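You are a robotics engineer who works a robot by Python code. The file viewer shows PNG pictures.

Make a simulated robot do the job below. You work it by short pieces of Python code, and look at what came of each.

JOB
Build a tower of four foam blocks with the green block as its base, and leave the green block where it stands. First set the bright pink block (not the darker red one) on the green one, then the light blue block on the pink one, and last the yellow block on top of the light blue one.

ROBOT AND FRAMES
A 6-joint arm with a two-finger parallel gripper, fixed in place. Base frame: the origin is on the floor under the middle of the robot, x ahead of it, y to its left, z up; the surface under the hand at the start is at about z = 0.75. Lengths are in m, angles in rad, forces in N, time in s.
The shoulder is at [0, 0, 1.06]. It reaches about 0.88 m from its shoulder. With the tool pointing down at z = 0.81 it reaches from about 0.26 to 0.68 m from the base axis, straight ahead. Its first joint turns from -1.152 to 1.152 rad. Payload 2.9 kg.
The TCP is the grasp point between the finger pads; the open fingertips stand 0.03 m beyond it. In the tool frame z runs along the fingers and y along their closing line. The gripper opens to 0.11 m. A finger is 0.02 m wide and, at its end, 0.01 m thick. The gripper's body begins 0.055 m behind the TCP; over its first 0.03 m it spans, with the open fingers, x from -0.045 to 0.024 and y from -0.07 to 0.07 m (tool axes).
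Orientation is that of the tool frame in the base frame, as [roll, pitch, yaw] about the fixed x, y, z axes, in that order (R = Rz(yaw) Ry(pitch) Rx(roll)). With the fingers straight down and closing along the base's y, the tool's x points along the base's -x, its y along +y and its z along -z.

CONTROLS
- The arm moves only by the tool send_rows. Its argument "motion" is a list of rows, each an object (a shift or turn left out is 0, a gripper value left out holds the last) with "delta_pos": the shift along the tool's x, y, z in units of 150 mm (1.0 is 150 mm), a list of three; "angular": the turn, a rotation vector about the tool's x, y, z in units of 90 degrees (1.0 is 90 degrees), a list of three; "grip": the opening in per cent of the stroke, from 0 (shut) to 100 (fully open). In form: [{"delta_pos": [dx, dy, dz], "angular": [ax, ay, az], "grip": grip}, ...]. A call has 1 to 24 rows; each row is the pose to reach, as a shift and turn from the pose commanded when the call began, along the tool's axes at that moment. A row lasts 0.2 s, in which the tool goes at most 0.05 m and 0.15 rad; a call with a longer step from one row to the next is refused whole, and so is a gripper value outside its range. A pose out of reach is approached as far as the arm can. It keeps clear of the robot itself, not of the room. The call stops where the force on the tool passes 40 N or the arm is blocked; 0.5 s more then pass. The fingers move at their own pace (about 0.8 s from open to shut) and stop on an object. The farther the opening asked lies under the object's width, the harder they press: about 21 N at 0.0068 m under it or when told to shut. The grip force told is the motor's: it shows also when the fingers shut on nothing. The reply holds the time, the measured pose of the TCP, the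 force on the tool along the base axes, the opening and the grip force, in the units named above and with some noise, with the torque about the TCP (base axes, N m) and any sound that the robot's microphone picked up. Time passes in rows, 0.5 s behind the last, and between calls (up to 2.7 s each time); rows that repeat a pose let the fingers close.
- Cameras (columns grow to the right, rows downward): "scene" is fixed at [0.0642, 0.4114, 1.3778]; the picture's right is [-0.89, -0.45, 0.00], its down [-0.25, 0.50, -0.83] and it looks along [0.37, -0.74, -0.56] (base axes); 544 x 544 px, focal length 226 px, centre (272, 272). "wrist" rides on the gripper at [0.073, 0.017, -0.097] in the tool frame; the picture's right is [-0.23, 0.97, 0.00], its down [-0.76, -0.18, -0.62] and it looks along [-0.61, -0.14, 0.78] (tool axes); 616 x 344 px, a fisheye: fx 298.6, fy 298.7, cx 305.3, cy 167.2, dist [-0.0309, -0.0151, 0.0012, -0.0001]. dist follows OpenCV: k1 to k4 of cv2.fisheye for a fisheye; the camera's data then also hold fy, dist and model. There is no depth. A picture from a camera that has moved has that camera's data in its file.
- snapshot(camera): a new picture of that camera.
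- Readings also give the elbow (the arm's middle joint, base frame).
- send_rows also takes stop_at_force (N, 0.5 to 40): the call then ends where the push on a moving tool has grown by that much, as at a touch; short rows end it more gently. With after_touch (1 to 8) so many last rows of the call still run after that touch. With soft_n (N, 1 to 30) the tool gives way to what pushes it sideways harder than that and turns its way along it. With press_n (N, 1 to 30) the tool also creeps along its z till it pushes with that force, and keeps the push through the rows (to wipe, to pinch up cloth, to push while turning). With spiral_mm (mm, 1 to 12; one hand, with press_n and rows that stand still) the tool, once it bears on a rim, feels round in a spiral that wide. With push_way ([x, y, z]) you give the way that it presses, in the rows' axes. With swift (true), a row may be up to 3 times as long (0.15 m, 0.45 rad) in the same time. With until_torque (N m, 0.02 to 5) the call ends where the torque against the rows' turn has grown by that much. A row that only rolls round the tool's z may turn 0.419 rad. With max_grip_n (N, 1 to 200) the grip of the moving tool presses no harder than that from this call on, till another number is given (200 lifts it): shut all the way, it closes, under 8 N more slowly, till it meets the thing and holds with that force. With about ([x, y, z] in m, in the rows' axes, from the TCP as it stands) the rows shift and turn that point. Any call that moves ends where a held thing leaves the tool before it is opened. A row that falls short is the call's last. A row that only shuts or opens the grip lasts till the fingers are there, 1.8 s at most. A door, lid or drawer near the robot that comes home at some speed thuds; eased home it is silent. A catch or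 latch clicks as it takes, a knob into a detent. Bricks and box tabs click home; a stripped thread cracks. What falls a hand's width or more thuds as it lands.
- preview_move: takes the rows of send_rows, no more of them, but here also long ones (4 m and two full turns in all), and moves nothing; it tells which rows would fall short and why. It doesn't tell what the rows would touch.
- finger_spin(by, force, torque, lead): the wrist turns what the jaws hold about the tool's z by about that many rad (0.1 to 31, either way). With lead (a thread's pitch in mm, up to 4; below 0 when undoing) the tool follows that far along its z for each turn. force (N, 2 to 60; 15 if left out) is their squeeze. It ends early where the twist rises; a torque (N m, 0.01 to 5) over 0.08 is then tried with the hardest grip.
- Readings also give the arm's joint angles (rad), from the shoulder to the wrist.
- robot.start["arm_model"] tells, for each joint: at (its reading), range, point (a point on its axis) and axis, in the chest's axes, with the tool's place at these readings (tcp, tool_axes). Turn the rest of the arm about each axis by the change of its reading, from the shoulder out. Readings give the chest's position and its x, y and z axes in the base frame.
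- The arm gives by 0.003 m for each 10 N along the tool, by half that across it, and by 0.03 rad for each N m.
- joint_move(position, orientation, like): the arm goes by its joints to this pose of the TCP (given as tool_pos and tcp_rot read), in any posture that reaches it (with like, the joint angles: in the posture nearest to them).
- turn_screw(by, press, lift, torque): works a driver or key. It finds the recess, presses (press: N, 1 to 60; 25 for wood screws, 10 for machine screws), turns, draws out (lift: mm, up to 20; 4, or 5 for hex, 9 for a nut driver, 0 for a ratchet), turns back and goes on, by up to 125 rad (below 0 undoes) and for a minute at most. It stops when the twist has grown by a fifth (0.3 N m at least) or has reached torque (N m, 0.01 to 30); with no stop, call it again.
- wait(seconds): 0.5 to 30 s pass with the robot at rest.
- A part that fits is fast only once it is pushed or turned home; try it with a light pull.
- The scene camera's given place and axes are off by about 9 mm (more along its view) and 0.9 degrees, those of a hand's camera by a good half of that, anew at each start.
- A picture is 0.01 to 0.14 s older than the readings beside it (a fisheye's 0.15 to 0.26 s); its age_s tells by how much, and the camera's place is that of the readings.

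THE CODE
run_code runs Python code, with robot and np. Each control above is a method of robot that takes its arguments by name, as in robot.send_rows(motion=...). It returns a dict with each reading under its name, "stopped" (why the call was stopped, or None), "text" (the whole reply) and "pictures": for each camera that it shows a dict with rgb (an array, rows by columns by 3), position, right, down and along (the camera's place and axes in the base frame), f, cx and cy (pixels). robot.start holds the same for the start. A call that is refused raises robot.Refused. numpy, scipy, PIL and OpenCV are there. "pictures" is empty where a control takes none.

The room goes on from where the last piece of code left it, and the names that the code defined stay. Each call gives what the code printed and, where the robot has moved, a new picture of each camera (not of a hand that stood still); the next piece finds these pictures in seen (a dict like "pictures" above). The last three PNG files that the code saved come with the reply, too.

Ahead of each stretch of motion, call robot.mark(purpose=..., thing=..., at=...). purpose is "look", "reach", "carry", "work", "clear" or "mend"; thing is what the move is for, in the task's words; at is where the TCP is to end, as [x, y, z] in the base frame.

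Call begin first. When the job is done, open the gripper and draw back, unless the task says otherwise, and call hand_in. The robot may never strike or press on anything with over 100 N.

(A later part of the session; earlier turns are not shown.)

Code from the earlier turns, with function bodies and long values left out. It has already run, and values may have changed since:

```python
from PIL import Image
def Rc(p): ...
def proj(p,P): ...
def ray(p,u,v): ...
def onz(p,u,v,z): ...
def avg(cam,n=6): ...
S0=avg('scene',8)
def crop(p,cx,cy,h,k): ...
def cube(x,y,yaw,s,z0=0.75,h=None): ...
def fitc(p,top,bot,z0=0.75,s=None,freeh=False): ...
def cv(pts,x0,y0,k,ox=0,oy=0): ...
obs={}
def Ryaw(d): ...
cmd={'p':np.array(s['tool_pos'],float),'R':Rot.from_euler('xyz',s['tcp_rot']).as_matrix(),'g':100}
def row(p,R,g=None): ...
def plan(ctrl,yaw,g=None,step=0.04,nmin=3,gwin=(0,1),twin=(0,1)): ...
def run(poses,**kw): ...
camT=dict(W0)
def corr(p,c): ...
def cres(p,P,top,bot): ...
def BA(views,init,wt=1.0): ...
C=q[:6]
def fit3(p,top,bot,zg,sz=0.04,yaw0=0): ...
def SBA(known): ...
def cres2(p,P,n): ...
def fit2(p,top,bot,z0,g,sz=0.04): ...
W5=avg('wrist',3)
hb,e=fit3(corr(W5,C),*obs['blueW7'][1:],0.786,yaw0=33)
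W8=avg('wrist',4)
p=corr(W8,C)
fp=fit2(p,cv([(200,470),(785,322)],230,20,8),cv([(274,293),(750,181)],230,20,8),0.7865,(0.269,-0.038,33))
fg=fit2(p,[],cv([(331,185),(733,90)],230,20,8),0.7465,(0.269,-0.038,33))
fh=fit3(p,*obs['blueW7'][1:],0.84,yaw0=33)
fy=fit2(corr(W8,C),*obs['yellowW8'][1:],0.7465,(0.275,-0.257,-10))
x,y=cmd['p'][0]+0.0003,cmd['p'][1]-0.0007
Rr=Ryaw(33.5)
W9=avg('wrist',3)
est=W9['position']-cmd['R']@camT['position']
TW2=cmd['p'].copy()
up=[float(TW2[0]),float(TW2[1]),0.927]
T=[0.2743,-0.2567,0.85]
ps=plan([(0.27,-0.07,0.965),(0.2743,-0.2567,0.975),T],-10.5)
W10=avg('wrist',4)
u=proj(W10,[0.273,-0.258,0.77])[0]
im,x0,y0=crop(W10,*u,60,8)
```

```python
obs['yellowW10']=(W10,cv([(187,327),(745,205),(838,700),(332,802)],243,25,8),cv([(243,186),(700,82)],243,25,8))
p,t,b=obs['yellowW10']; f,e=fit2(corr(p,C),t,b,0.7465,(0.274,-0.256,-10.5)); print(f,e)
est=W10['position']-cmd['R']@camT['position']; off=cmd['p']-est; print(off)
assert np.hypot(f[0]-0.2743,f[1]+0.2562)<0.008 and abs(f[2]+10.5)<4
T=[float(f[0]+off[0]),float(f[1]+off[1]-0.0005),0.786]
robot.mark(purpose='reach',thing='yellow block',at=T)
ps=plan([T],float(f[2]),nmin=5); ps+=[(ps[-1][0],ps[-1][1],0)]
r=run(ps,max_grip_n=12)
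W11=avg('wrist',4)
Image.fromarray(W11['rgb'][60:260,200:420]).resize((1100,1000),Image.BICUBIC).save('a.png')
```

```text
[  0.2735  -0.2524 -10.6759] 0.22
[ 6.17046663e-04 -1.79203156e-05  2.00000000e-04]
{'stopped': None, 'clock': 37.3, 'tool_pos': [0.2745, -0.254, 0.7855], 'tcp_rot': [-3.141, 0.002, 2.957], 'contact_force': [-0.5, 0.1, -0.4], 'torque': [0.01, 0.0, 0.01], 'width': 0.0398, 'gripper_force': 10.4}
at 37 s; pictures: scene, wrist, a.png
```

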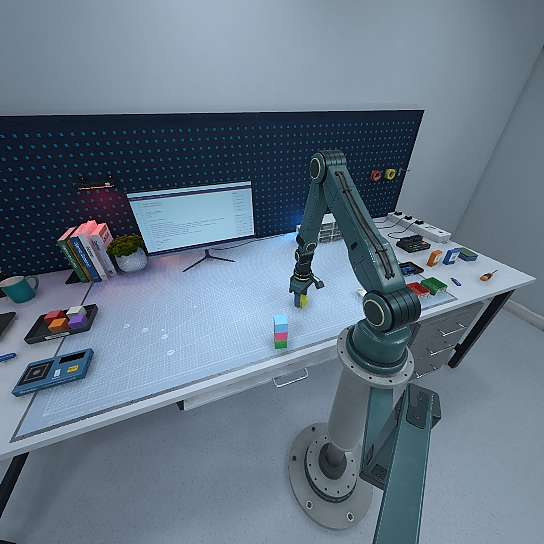

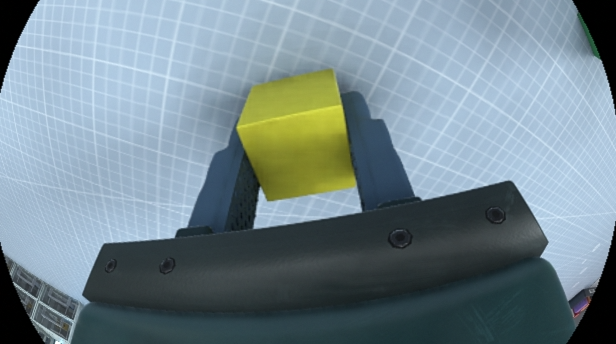

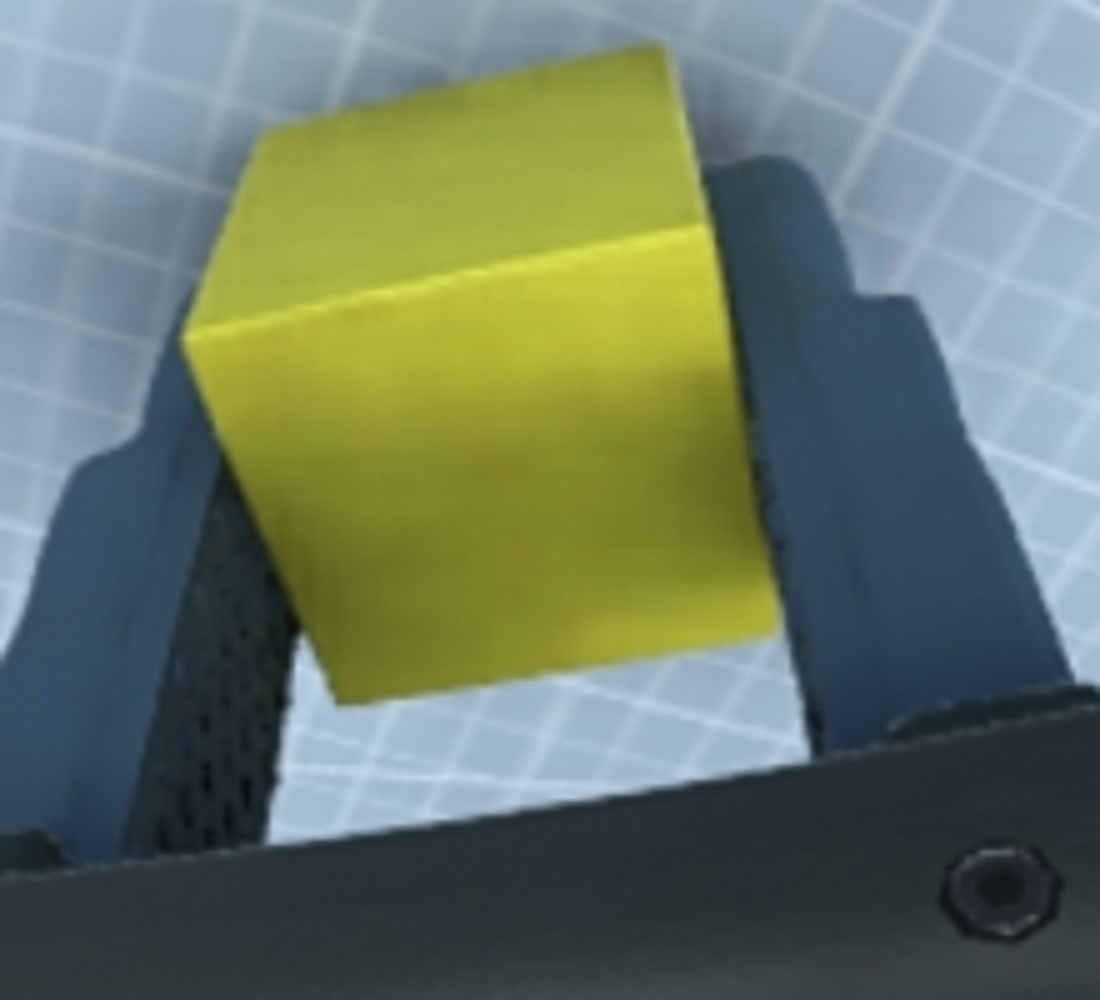

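```python
obs['yellowW11']=(W11,cv([(181,338),(711,223),(781,630),(338,708)],200,60,5),cv([(265,132),(663,41)],200,60,5))
hy,e=fit3(corr(W5,C),*obs['yellowW11'][1:],0.786,yaw0=33); d=hy-hb; print(hy,e,d)
T=[float(TW2[0]-d[0]),float(TW2[1]-d[1]-0.0003),0.919]; assert np.abs(d[:2]).max()<0.005
ps=plan([(cmd['p'][0],cmd['p'][1],0.96),(T[0],T[1]-0.01,1.01),T],33.5,twin=(0.1,0.95))
print([tuple(map(float,q[0][1:].round(3))) for q in ps])
assert all(q[0][2]>0.918 for q in ps if q[0][1]>-0.16)
robot.mark(purpose='carry',thing='yellow block',at=[T[0],T[1],0.906])
r=run(ps)
W12=avg('wrist',4)
Image.fromarray(W12['rgb'][10:130,230:370]).resize((1120,960),Image.BICUBIC).save('a.png')
```

```text
[ 0.2685 -0.0391 33.1472  0.7865] 0.32 [-0.0009 -0.0007 -0.15    0.0012]
[(-0.253, 0.792), (-0.252, 0.808), (-0.248, 0.832), (-0.238, 0.862), (-0.221, 0.893), (-0.195, 0.922), (-0.163, 0.945), (-0.128, 0.959), (-0.092, 0.964), (-0.063, 0.956), (-0.045, 0.94), (-0.039, 0.925), (-0.038, 0.919)]
{'stopped': None, 'clock': 40.3, 'tool_pos': [0.2691, -0.0369, 0.9197], 'tcp_rot': [3.138, 0.001, -2.559], 'contact_force': [-0.2, 0.9, -0.1], 'torque': [-0.02, -0.01, 0.01], 'width': 0.0396, 'gripper_force': 9.8}
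at 40 s; pictures: scene, wrist, a.png
```

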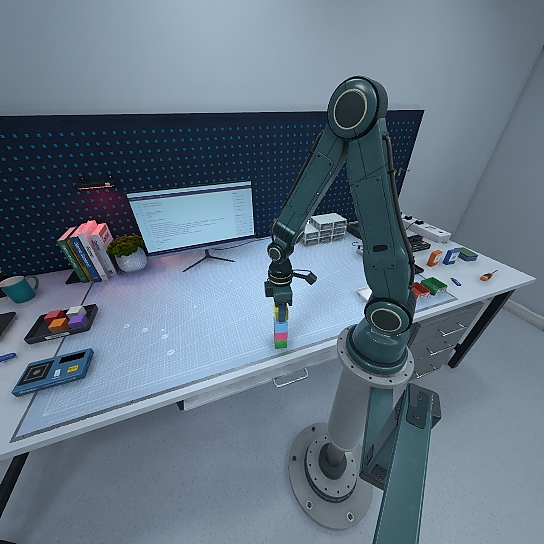

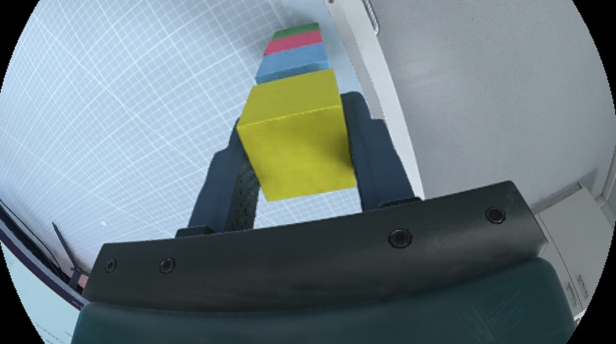

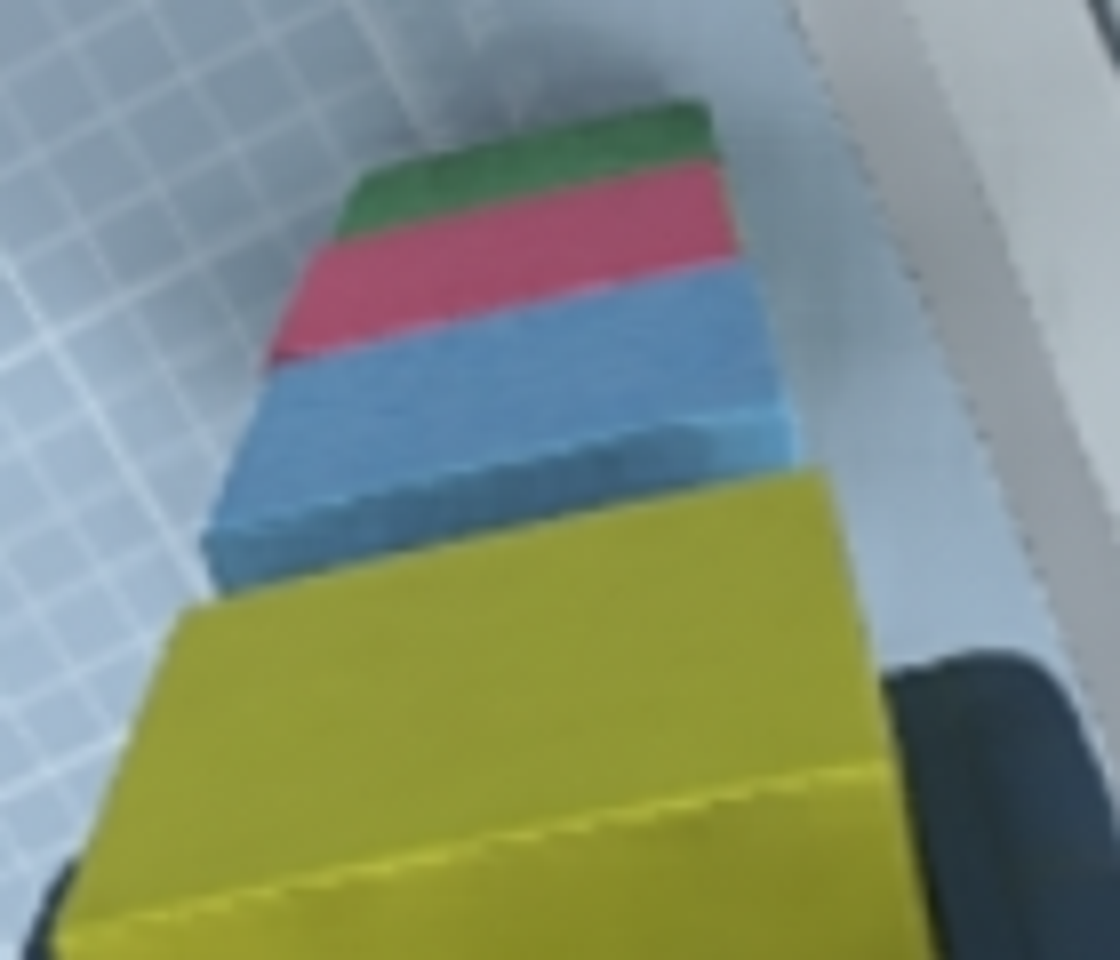

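```python
p=corr(W12,C)
fb,e=fit2(p,cv([(199,540),(785,398)],230,10,8),cv([(275,368),(745,257)],230,10,8),0.8265,(0.269,-0.038,33))
fh,e2=fit3(p,*obs['yellowW11'][1:],0.88,yaw0=33); print(fb,e,fh,e2)
d=fb[:2]-fh[:2]; print(d); assert np.abs(d).max()<0.004
x,y=cmd['p'][:2]+d
Rr=Ryaw(33.5)
ps=[(np.array([x,y,z]),Rr,None) for z in(0.915,0.911,0.908,0.9063,0.905,0.9038,0.9026,0.9014)]
r=run(ps,stop_at_force=2.5)
W13=avg('wrist',3)
Image.fromarray(W13['rgb'][10:130,230:370]).resize((1120,960),Image.BICUBIC).save('a.png')
```

```text
[ 0.2692 -0.0379 34.1366] 0.35 [ 0.269  -0.0371 33.4476  0.8799] 0.35
[ 0.0002 -0.0008]
{'stopped': "stopped in row 7: the force on the tool changed by as much as was asked; the commanded pose now lies on the row's line, as far along as the tool got", 'clock': 42.2, 'tool_pos': [0.2701, -0.0386, 0.9055], 'tcp_rot': [3.139, 0.0, -2.56], 'contact_force': [-1.0, 0.4, 1.8], 'torque': [0.01, -0.03, -0.03], 'width': 0.0396, 'gripper_force': 10.0}
at 42 s; pictures: scene, wrist, a.png
```

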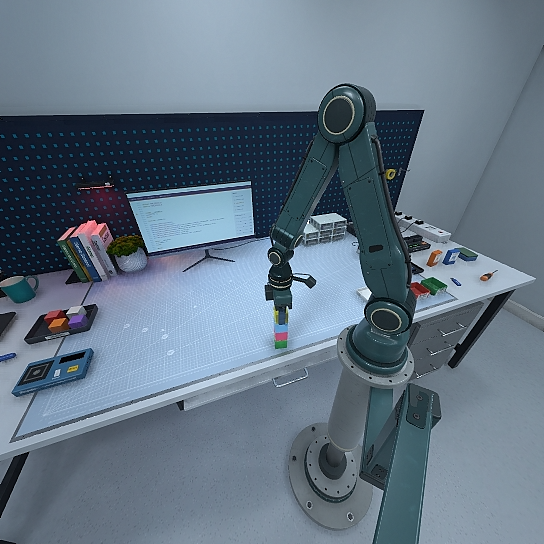

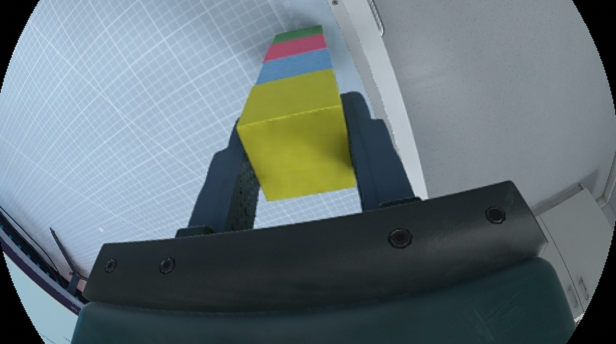

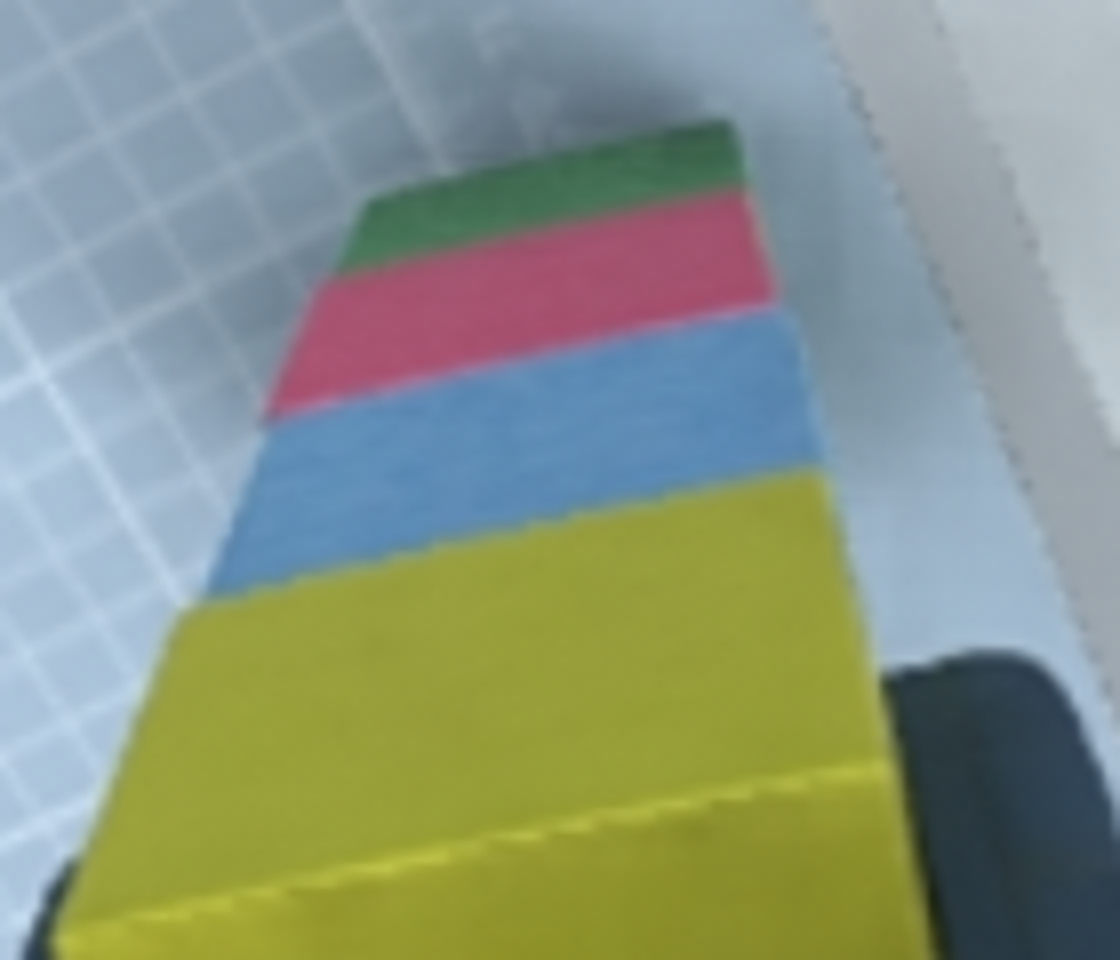

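```python
up=[float(cmd['p'][0]),float(cmd['p'][1]),1.05]
cmd['g']=75
ps=[(cmd['p'].copy(),cmd['R'],75)]+plan([up],33.5,g=100,nmin=7)
pv=robot.preview_move(motion=[row(*q) for q in ps])['text']; print(pv); assert 'every row' in pv
robot.mark(purpose='clear',thing='yellow block',at=up)
r=run(ps); print(r['text'])
S1=avg('scene',4)
M=Image.new('RGB',(1400,700))
for i,p in enumerate((S0,S1)): M.paste(crop(p,281,325,35,10)[0],(700*i,0))
M.save('a.png')
```

```text
every row is in reach
{'stopped': None, 'clock': 44.6, 'tool_pos': [0.2697, -0.0394, 1.048], 'tcp_rot': [3.141, 0.002, -2.56], 'contact_force': [0.1, -0.6, 0.0], 'torque': [-0.03, -0.01, 0.03], 'width': 0.1087, 'gripper_force': 0.0}
clock: 44.6
tool_pos: [0.2697, -0.0394, 1.048]
tcp_rot: [3.141, 0.002, -2.56]
contact_force: [0.1, -0.6, 0.0]
torque: [-0.03, -0.01, 0.03]
width: 0.1087
gripper_force: 0.0
joint angles: [0.147, -0.042, 0.0, 2.313, -0.003, 0.871, -0.726]
elbow: [0.0126, -0.0009, 1.4301]
joints allow a turn about the tool's z of: [3.665, -2.269]
chest position: [0.0006, -0.0003, 1.0595]
chest axes: [[1.0, 0.0, 0.0], [0.0, 1.0, 0.0], [0.0, 0.0, 1.0]]
at 45 s; pictures: scene, wrist, a.png
```

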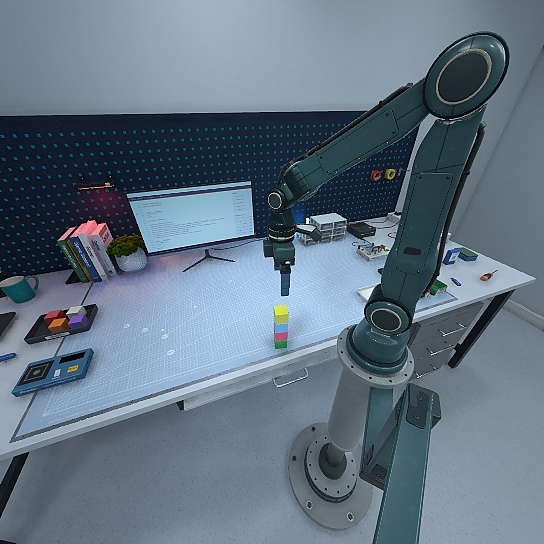

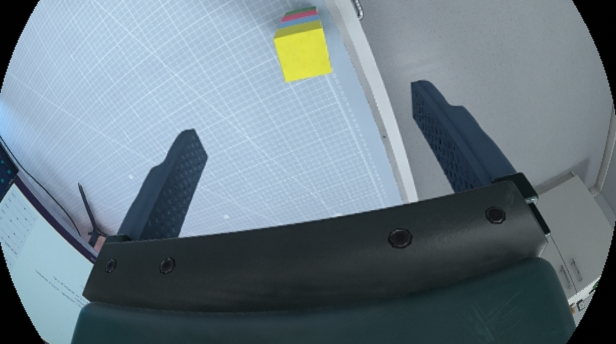

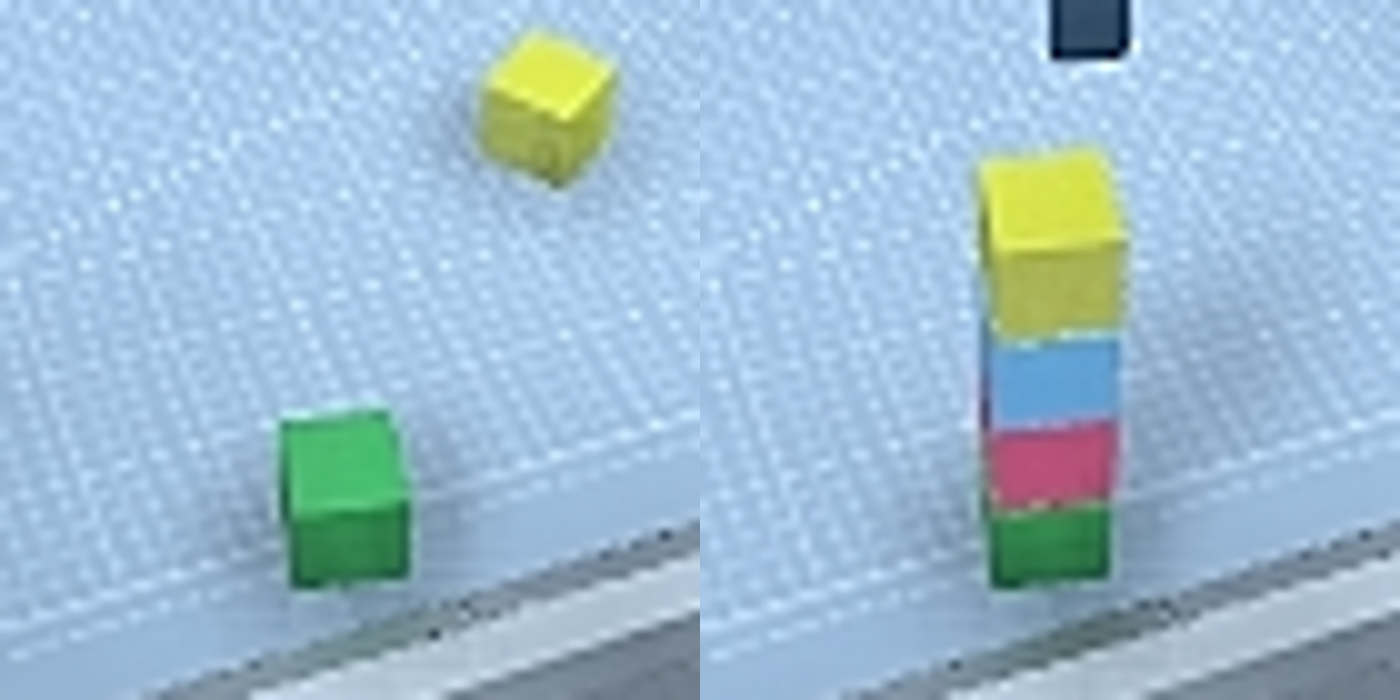

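Request:
hand_in()

```text
Handed in.
```

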